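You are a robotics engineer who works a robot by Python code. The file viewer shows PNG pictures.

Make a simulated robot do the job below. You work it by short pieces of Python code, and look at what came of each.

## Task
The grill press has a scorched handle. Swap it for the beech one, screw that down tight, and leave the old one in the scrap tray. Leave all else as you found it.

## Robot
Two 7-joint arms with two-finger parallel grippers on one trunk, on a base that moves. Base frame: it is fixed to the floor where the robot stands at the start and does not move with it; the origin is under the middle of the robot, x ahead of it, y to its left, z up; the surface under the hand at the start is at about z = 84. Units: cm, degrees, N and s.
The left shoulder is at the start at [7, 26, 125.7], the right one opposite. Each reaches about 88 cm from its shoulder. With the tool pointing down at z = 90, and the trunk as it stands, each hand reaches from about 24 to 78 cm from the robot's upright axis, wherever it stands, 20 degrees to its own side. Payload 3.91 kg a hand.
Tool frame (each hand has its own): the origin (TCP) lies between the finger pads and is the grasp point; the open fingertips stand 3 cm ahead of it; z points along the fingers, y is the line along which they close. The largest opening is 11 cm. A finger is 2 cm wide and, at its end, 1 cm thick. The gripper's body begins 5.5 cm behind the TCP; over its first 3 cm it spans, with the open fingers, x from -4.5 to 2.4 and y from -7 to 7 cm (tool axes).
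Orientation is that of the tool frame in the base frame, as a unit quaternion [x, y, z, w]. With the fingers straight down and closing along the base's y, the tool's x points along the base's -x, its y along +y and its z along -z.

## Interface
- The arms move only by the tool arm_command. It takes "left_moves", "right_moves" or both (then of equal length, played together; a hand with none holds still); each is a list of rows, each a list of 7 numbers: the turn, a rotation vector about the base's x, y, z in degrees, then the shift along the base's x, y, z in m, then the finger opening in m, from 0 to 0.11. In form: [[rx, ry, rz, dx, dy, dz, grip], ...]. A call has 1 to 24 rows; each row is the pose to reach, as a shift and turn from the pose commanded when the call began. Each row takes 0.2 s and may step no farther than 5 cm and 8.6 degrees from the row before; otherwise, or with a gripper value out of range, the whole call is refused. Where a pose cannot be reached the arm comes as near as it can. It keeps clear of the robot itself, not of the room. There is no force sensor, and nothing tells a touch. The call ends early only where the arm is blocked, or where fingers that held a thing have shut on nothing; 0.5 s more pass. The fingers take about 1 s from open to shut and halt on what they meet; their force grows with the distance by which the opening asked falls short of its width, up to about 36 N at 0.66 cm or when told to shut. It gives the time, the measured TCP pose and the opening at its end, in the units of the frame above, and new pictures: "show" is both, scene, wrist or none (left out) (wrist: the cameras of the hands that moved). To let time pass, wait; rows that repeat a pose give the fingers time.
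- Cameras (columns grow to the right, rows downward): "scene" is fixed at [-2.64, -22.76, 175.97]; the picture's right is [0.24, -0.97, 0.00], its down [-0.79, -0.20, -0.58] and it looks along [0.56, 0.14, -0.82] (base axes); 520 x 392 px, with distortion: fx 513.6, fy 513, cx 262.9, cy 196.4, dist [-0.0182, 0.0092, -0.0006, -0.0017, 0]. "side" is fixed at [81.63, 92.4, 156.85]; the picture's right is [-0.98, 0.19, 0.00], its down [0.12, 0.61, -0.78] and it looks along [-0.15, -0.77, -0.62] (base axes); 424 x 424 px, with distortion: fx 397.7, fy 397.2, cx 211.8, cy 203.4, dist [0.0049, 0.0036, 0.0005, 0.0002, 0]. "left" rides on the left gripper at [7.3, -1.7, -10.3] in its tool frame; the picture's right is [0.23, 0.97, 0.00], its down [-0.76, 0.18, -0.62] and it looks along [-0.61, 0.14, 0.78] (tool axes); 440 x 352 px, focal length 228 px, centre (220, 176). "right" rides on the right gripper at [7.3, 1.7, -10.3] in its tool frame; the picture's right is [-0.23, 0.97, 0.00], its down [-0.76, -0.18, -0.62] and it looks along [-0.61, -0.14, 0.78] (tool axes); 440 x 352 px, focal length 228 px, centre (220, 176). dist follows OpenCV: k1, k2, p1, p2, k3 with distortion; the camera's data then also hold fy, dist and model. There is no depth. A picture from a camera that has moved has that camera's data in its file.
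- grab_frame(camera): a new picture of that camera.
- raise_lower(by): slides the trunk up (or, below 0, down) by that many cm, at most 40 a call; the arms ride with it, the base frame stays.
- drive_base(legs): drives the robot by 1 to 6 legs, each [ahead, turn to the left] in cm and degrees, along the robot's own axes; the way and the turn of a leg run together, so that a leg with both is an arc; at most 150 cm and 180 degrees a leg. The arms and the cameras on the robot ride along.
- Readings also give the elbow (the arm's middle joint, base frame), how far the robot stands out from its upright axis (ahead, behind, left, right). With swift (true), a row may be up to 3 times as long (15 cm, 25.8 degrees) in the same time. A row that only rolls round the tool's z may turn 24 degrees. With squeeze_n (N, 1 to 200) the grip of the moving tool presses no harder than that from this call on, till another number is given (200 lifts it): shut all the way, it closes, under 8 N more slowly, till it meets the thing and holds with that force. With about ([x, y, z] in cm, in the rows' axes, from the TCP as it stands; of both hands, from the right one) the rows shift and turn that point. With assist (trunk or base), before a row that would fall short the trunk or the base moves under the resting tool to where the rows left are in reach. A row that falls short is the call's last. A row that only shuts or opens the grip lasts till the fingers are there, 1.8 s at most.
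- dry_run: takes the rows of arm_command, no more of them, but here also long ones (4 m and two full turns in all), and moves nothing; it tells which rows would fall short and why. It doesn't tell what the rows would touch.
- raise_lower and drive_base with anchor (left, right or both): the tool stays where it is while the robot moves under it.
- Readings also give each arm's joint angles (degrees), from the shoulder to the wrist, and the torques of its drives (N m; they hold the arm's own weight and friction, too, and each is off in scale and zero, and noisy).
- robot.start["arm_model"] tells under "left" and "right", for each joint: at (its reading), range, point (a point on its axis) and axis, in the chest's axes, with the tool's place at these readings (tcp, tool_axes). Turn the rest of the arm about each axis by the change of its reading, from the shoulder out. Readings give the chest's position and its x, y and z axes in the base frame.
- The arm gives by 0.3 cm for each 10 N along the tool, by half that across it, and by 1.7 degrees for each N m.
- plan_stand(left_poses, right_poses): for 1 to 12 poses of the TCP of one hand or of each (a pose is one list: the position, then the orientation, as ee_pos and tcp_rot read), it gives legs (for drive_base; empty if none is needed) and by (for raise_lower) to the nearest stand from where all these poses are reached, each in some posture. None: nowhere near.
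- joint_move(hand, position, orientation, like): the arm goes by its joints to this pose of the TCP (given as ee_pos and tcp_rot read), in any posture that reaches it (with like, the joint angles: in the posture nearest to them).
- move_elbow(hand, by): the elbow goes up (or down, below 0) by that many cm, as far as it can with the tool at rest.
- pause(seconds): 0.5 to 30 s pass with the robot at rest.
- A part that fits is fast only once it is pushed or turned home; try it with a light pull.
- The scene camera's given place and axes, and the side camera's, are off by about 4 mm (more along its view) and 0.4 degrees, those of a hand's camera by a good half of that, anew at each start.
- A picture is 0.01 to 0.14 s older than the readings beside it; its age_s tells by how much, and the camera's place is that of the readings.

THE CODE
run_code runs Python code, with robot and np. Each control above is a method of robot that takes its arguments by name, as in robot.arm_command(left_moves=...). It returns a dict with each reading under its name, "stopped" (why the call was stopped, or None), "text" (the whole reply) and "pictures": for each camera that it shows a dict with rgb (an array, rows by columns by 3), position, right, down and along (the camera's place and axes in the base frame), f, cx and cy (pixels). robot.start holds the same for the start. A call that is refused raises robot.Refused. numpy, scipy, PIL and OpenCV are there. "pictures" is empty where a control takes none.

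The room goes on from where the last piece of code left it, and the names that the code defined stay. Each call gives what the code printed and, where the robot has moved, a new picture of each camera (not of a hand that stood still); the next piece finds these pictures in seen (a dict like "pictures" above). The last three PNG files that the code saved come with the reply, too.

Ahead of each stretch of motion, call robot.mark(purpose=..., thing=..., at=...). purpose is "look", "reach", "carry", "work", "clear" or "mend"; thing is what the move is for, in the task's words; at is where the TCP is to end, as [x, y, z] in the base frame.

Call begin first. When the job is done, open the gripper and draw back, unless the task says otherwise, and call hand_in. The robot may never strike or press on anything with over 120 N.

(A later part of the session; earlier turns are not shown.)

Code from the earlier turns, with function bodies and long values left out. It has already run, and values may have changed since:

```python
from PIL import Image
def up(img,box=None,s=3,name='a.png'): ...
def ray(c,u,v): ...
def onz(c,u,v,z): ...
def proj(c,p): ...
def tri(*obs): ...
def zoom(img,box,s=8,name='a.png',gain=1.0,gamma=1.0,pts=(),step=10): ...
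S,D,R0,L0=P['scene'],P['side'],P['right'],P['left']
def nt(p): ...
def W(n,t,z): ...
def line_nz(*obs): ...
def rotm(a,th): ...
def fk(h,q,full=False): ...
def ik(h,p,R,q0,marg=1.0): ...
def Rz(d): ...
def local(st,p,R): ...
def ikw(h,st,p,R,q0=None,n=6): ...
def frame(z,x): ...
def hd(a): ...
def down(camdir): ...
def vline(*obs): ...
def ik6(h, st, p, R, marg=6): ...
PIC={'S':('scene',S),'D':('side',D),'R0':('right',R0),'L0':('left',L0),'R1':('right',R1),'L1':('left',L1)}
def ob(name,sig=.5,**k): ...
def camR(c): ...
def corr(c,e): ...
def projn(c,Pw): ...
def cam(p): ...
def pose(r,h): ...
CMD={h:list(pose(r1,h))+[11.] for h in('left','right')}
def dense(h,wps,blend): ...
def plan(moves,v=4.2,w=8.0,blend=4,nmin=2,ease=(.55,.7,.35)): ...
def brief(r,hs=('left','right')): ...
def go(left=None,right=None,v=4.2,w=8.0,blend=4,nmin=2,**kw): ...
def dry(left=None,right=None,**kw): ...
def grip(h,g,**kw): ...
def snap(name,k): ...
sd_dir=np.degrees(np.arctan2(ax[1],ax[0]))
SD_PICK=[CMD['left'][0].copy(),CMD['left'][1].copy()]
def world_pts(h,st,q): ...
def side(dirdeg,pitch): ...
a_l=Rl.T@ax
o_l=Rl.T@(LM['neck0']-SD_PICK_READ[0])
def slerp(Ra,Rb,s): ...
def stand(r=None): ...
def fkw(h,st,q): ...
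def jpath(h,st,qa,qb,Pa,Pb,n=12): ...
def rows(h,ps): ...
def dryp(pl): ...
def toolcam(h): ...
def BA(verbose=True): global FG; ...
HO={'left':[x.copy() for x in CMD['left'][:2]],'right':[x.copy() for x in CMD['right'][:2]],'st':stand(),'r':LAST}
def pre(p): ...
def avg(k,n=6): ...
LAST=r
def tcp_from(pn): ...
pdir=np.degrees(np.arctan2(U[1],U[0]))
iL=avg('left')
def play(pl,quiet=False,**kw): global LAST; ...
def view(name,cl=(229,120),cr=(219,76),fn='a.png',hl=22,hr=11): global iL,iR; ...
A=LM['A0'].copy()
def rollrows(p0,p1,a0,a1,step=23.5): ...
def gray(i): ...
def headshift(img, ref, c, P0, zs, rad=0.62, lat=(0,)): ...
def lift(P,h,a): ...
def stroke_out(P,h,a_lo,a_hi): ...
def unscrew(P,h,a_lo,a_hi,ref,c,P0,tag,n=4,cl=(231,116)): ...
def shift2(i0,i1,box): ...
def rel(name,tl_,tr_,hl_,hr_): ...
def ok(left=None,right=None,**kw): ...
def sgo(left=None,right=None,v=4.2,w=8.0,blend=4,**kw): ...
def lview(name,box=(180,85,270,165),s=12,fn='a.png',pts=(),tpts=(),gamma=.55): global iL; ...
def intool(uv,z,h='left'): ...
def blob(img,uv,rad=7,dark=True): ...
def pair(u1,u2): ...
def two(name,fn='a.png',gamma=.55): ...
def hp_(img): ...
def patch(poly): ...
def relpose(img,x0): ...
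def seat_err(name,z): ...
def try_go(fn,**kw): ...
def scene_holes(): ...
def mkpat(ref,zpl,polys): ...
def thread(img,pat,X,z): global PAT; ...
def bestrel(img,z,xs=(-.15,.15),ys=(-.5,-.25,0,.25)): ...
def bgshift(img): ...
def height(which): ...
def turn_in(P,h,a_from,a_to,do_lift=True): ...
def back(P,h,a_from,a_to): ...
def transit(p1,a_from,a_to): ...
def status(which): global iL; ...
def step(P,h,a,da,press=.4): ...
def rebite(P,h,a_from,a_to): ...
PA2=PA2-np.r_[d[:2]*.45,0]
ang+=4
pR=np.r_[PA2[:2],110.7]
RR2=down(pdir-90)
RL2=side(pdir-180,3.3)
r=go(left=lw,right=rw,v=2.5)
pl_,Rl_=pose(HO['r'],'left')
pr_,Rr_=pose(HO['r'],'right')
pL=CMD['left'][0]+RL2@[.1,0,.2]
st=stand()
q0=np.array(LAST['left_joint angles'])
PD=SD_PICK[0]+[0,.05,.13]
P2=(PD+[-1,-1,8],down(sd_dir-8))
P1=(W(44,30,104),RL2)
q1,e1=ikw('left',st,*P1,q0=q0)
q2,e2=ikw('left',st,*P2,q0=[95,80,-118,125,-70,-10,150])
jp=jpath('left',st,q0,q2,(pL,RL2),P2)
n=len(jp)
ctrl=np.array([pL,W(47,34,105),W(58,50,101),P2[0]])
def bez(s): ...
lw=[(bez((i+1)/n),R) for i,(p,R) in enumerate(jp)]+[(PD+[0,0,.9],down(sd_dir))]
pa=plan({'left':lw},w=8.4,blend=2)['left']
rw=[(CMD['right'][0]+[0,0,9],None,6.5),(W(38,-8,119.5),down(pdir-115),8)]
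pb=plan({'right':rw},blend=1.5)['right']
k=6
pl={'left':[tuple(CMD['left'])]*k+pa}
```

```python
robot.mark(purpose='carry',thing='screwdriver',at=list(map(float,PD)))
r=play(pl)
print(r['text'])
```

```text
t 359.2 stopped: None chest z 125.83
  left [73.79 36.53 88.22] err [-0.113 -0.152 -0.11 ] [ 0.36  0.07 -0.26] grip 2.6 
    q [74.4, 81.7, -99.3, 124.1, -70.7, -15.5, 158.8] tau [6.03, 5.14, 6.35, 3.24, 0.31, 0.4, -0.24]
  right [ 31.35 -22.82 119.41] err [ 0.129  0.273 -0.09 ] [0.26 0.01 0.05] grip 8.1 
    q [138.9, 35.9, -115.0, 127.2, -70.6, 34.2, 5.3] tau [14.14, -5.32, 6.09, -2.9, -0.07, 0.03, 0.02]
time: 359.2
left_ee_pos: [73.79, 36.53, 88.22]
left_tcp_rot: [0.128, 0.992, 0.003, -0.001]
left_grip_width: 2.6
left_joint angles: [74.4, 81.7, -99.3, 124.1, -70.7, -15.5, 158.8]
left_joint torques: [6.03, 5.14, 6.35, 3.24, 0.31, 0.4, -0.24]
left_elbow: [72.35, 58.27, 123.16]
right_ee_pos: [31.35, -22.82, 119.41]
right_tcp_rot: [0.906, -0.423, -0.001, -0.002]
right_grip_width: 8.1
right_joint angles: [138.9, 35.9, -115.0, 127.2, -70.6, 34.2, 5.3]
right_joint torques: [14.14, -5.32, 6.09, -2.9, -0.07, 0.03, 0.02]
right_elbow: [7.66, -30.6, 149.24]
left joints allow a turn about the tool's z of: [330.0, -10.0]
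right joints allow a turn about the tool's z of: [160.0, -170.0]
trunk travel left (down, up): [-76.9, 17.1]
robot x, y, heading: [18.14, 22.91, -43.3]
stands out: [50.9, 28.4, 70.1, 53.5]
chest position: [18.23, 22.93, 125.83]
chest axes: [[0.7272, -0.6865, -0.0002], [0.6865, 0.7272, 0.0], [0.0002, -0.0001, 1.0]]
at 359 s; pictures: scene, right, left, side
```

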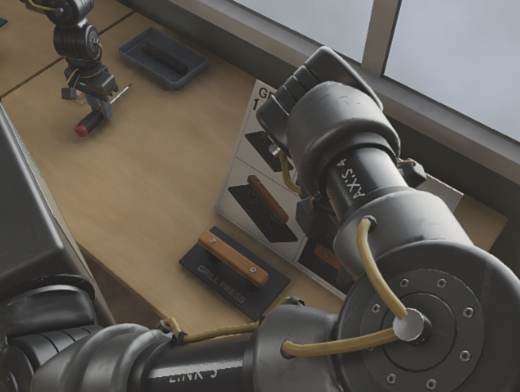

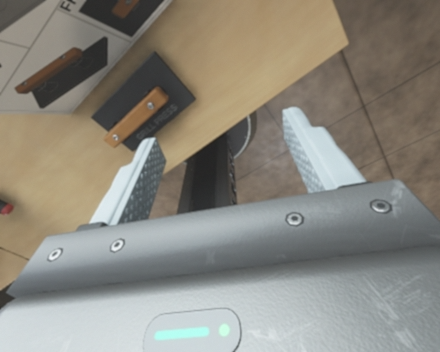

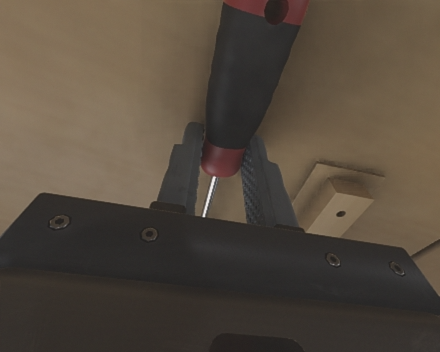

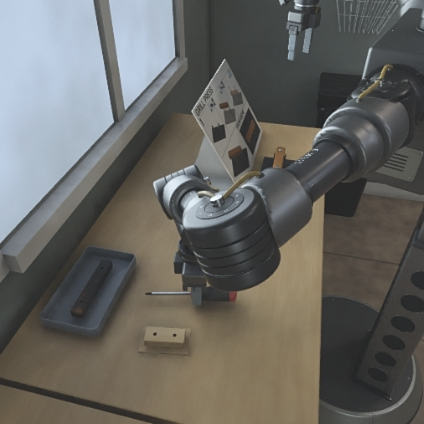

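```python
r=play({'left':[(PD+[0,0,.4],down(sd_dir),0),(PD+[0,0,.05],down(sd_dir),0)]})
```

```text
t 359.9 stopped: None chest z 125.92
  left [73.86 36.75 87.58] err [-0.043  0.068  0.1  ] [ 0.36  0.07 -0.26] grip 2.6 
    q [73.3, 81.4, -99.7, 123.2, -69.3, -16.2, 157.9] tau [5.95, 5.75, 6.27, 2.86, 0.26, 0.47, -0.23]
at 360 s; pictures: scene, left, side
```

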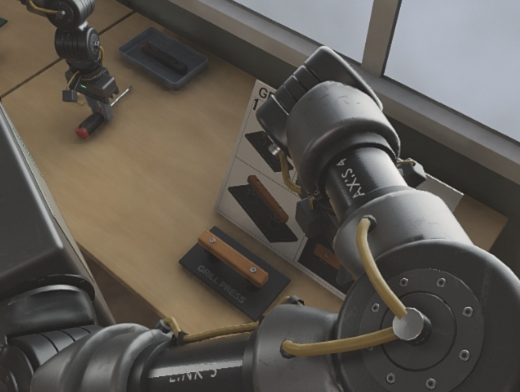

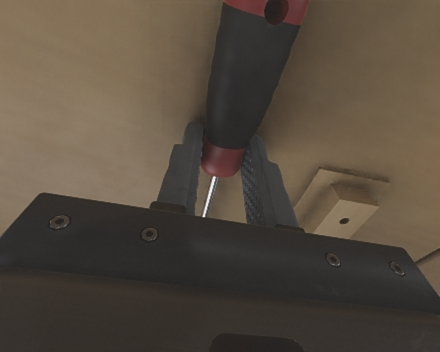

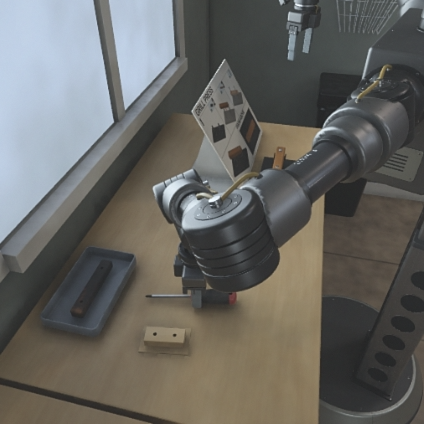

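```python
r=play({'left':[(PD+[0,0,-.08],down(sd_dir),0)]})
robot.mark(purpose='clear',thing='screwdriver',at=list(map(float,PD+[0,0,13])))
r=grip('left',6)
print(ok([(PD+[0,0,13],None,7)],None))
```

```text
t 360.4 stopped: None chest z 125.92
  left [73.78 36.65 87.38] err [-0.123 -0.032  0.03 ] [ 0.36  0.07 -0.26] grip 2.6 
    q [73.0, 81.3, -99.8, 123.2, -69.0, -16.4, 157.8] tau [6.05, 4.77, 6.31, 3.0, 0.27, 0.48, -0.22]
t 361.1 stopped: None chest z 125.92
  left [73.81 36.65 87.35] err [-0.093 -0.032  0.   ] [ 0.36  0.07 -0.26] grip 6.04 
    q [73.0, 81.3, -99.8, 123.1, -68.9, -16.4, 157.7] tau [6.15, 4.91, 6.13, 3.11, 0.14, 0.53, -0.2]
5 rows: every row is in reach
True
at 361 s; pictures: scene, left, side
```

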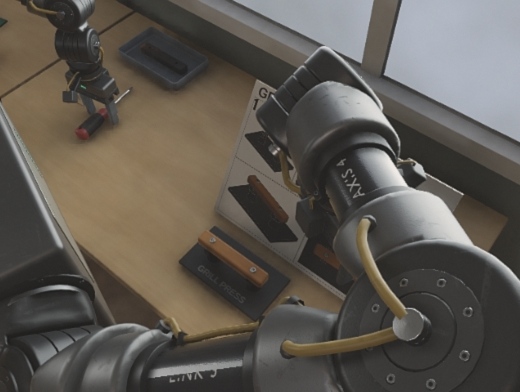

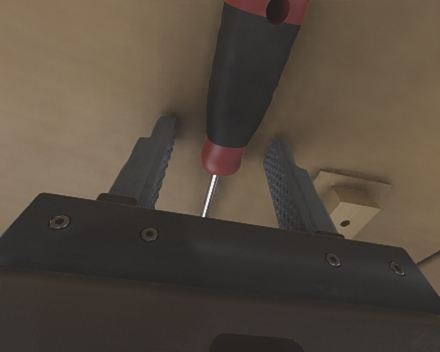

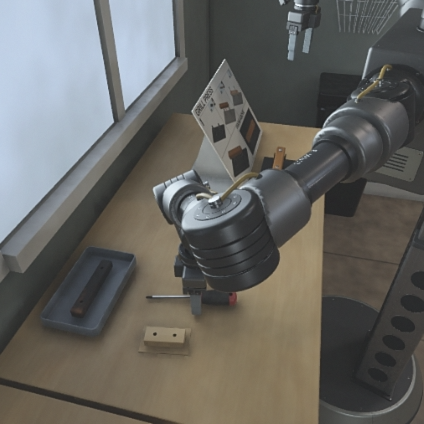

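```python
r=sgo(left=[(PD+[0,0,13],None,7)])
from PIL import Image
def fr(c):
    x=robot.grab_frame(camera=c)
    return x['pictures'][c]['rgb']
sc=np.mean([fr('scene') for _ in range(4)],0).astype(np.uint8); sd_=np.mean([fr('side') for _ in range(4)],0).astype(np.uint8)
Image.fromarray(np.hstack([np.asarray(S['rgb'],np.uint8),sc])).resize((1820,686),Image.LANCZOS).save('fin_scene.png')
Image.fromarray(np.hstack([np.asarray(D['rgb'],np.uint8),sd_])).resize((1696,848),Image.LANCZOS).save('fin_side.png')
Image.fromarray(np.hstack([np.asarray(S['rgb'],np.uint8)[210:330,170:300],sc[210:330,170:300]])).resize((1820,840),Image.LANCZOS).save('fin_press.png')
```

```text
5 rows: every row is in reach
t 363.5 stopped: None chest z 125.89
  left [ 73.87  36.89 100.39] err [-0.033  0.208 -0.04 ] [ 0.13  0.1  -0.15] grip 7.03 
    q [143.6, 82.6, -146.4, 134.0, -83.7, 2.2, 167.1] tau [5.19, -16.7, 6.85, 0.85, 0.06, 0.66, -0.23]
at 364 s; pictures: scene, left, side, fin_scene.png, fin_side.png, fin_press.png
```

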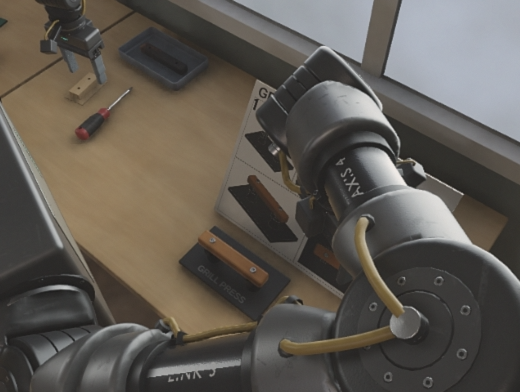

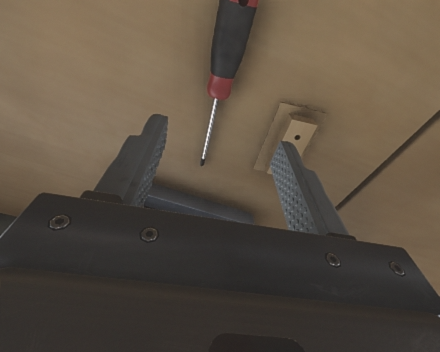

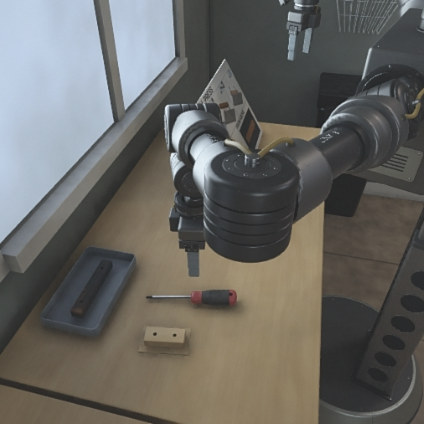

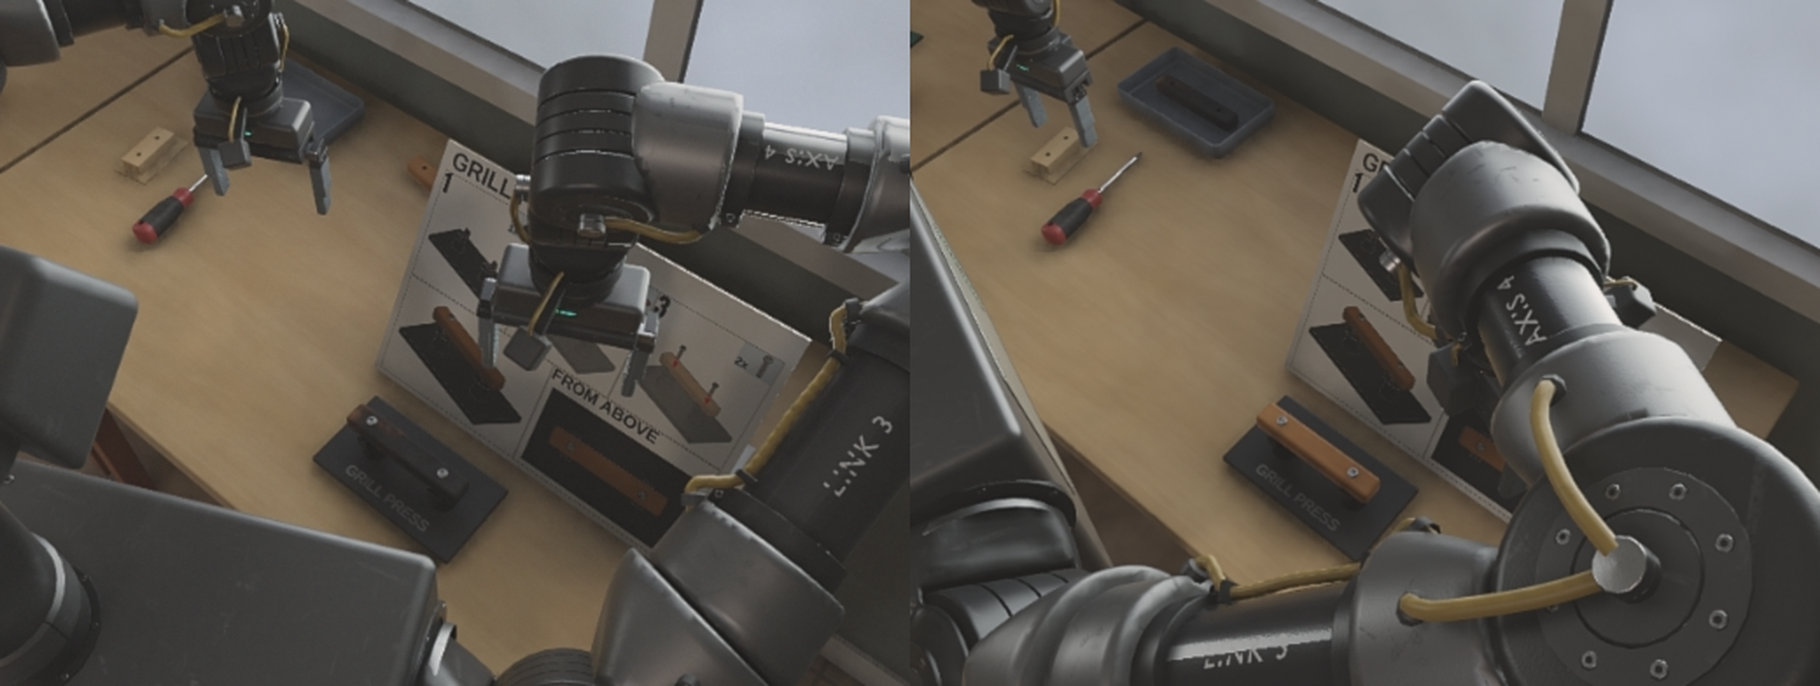

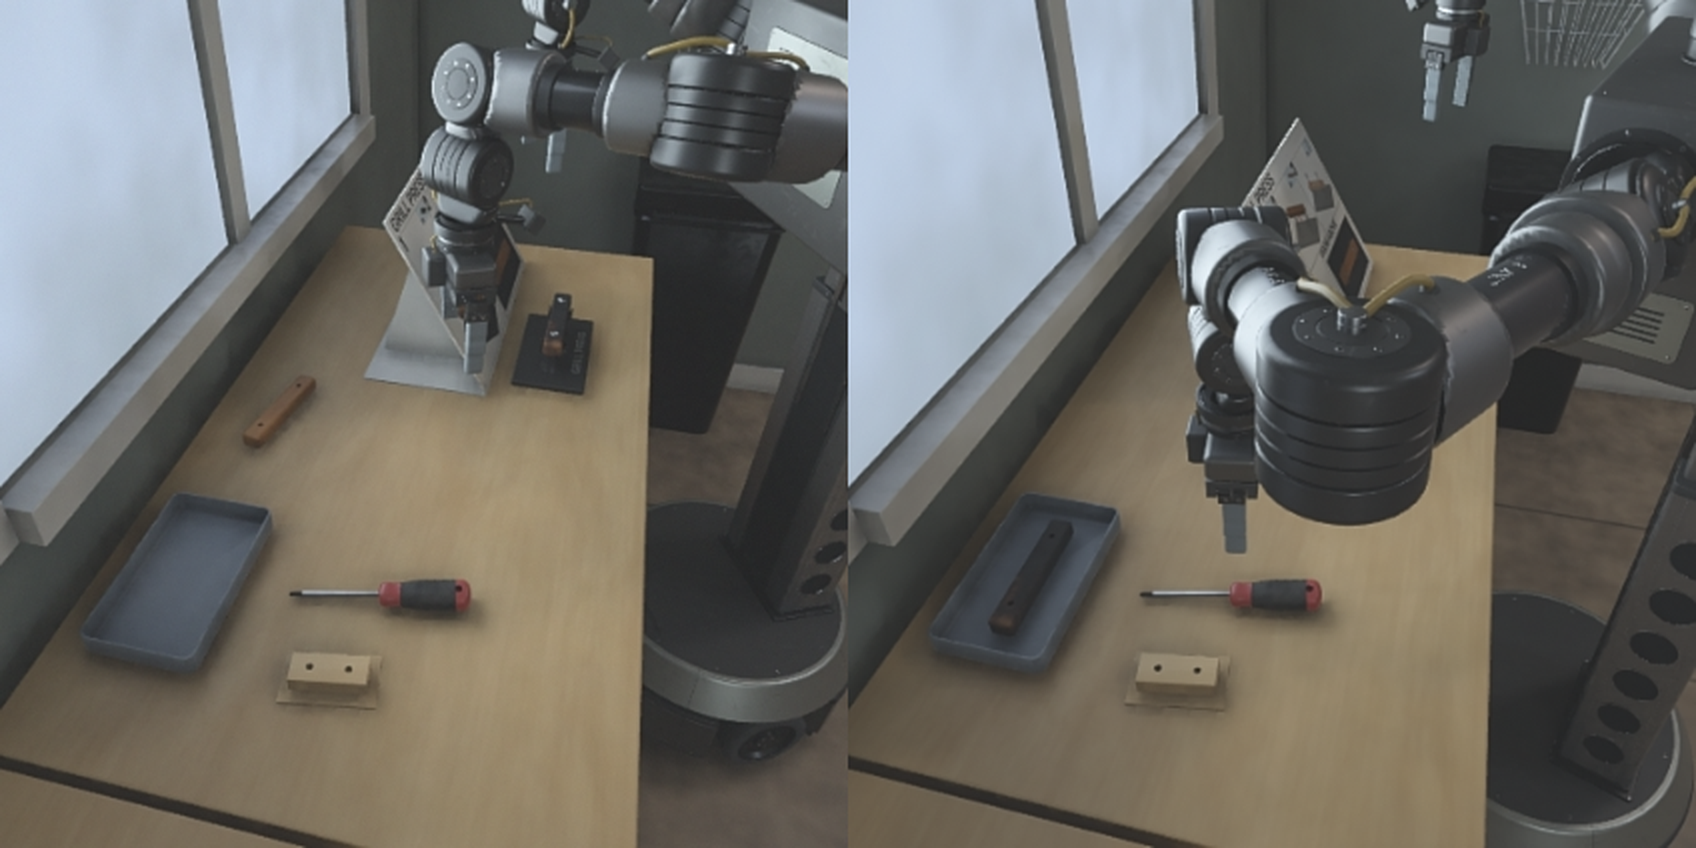

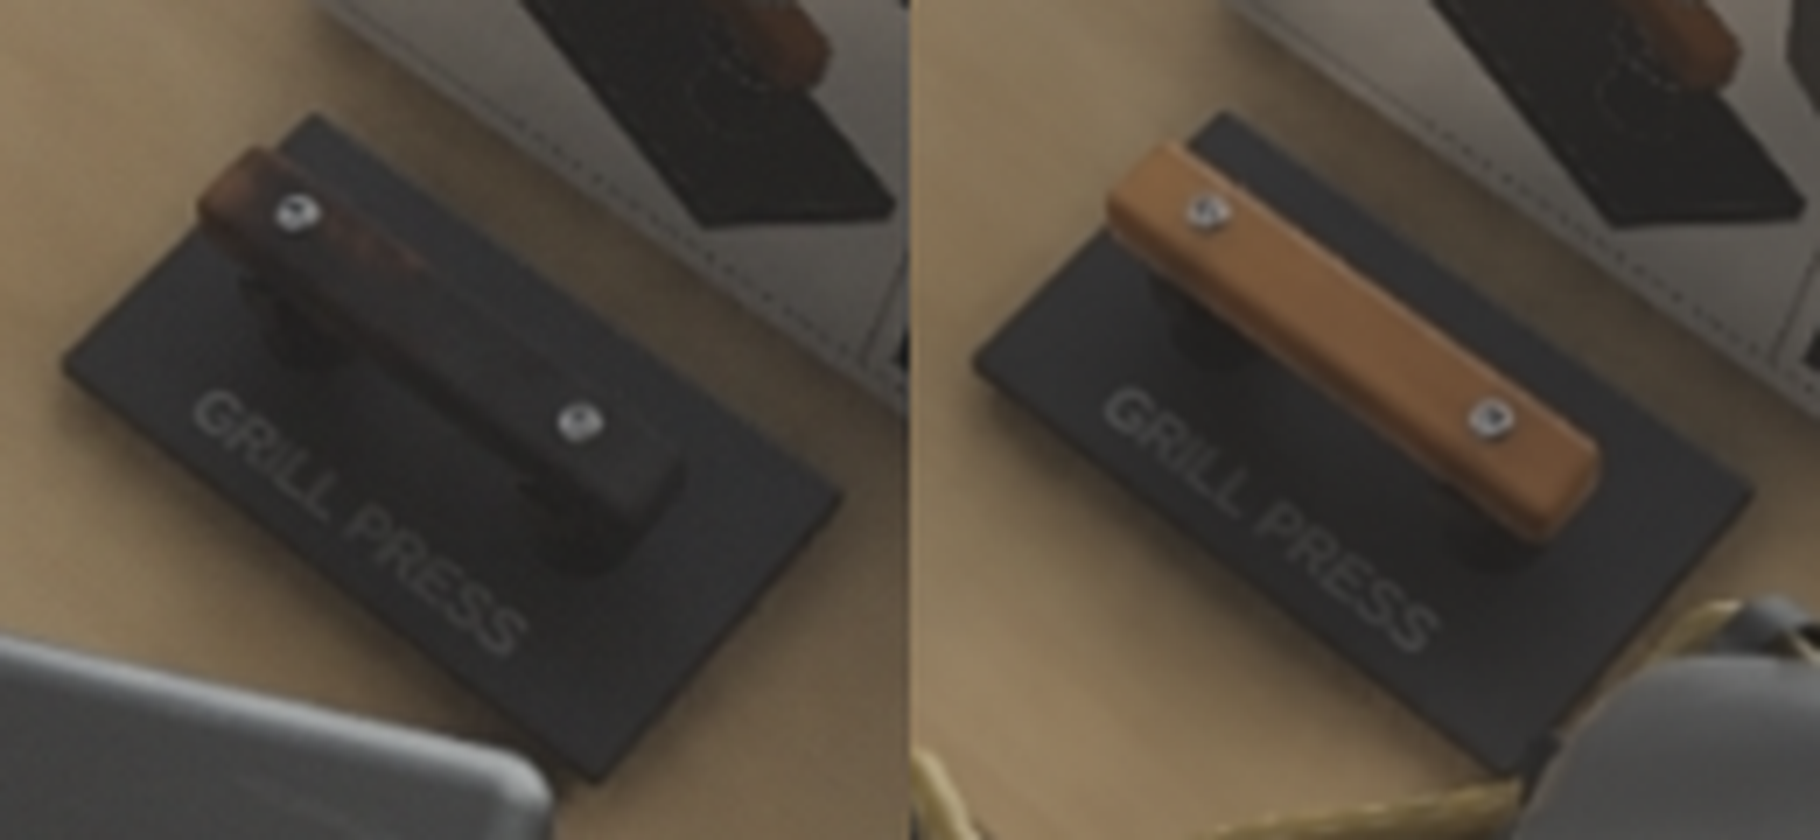

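Request:
hand_in()

```text
Handed in.
```

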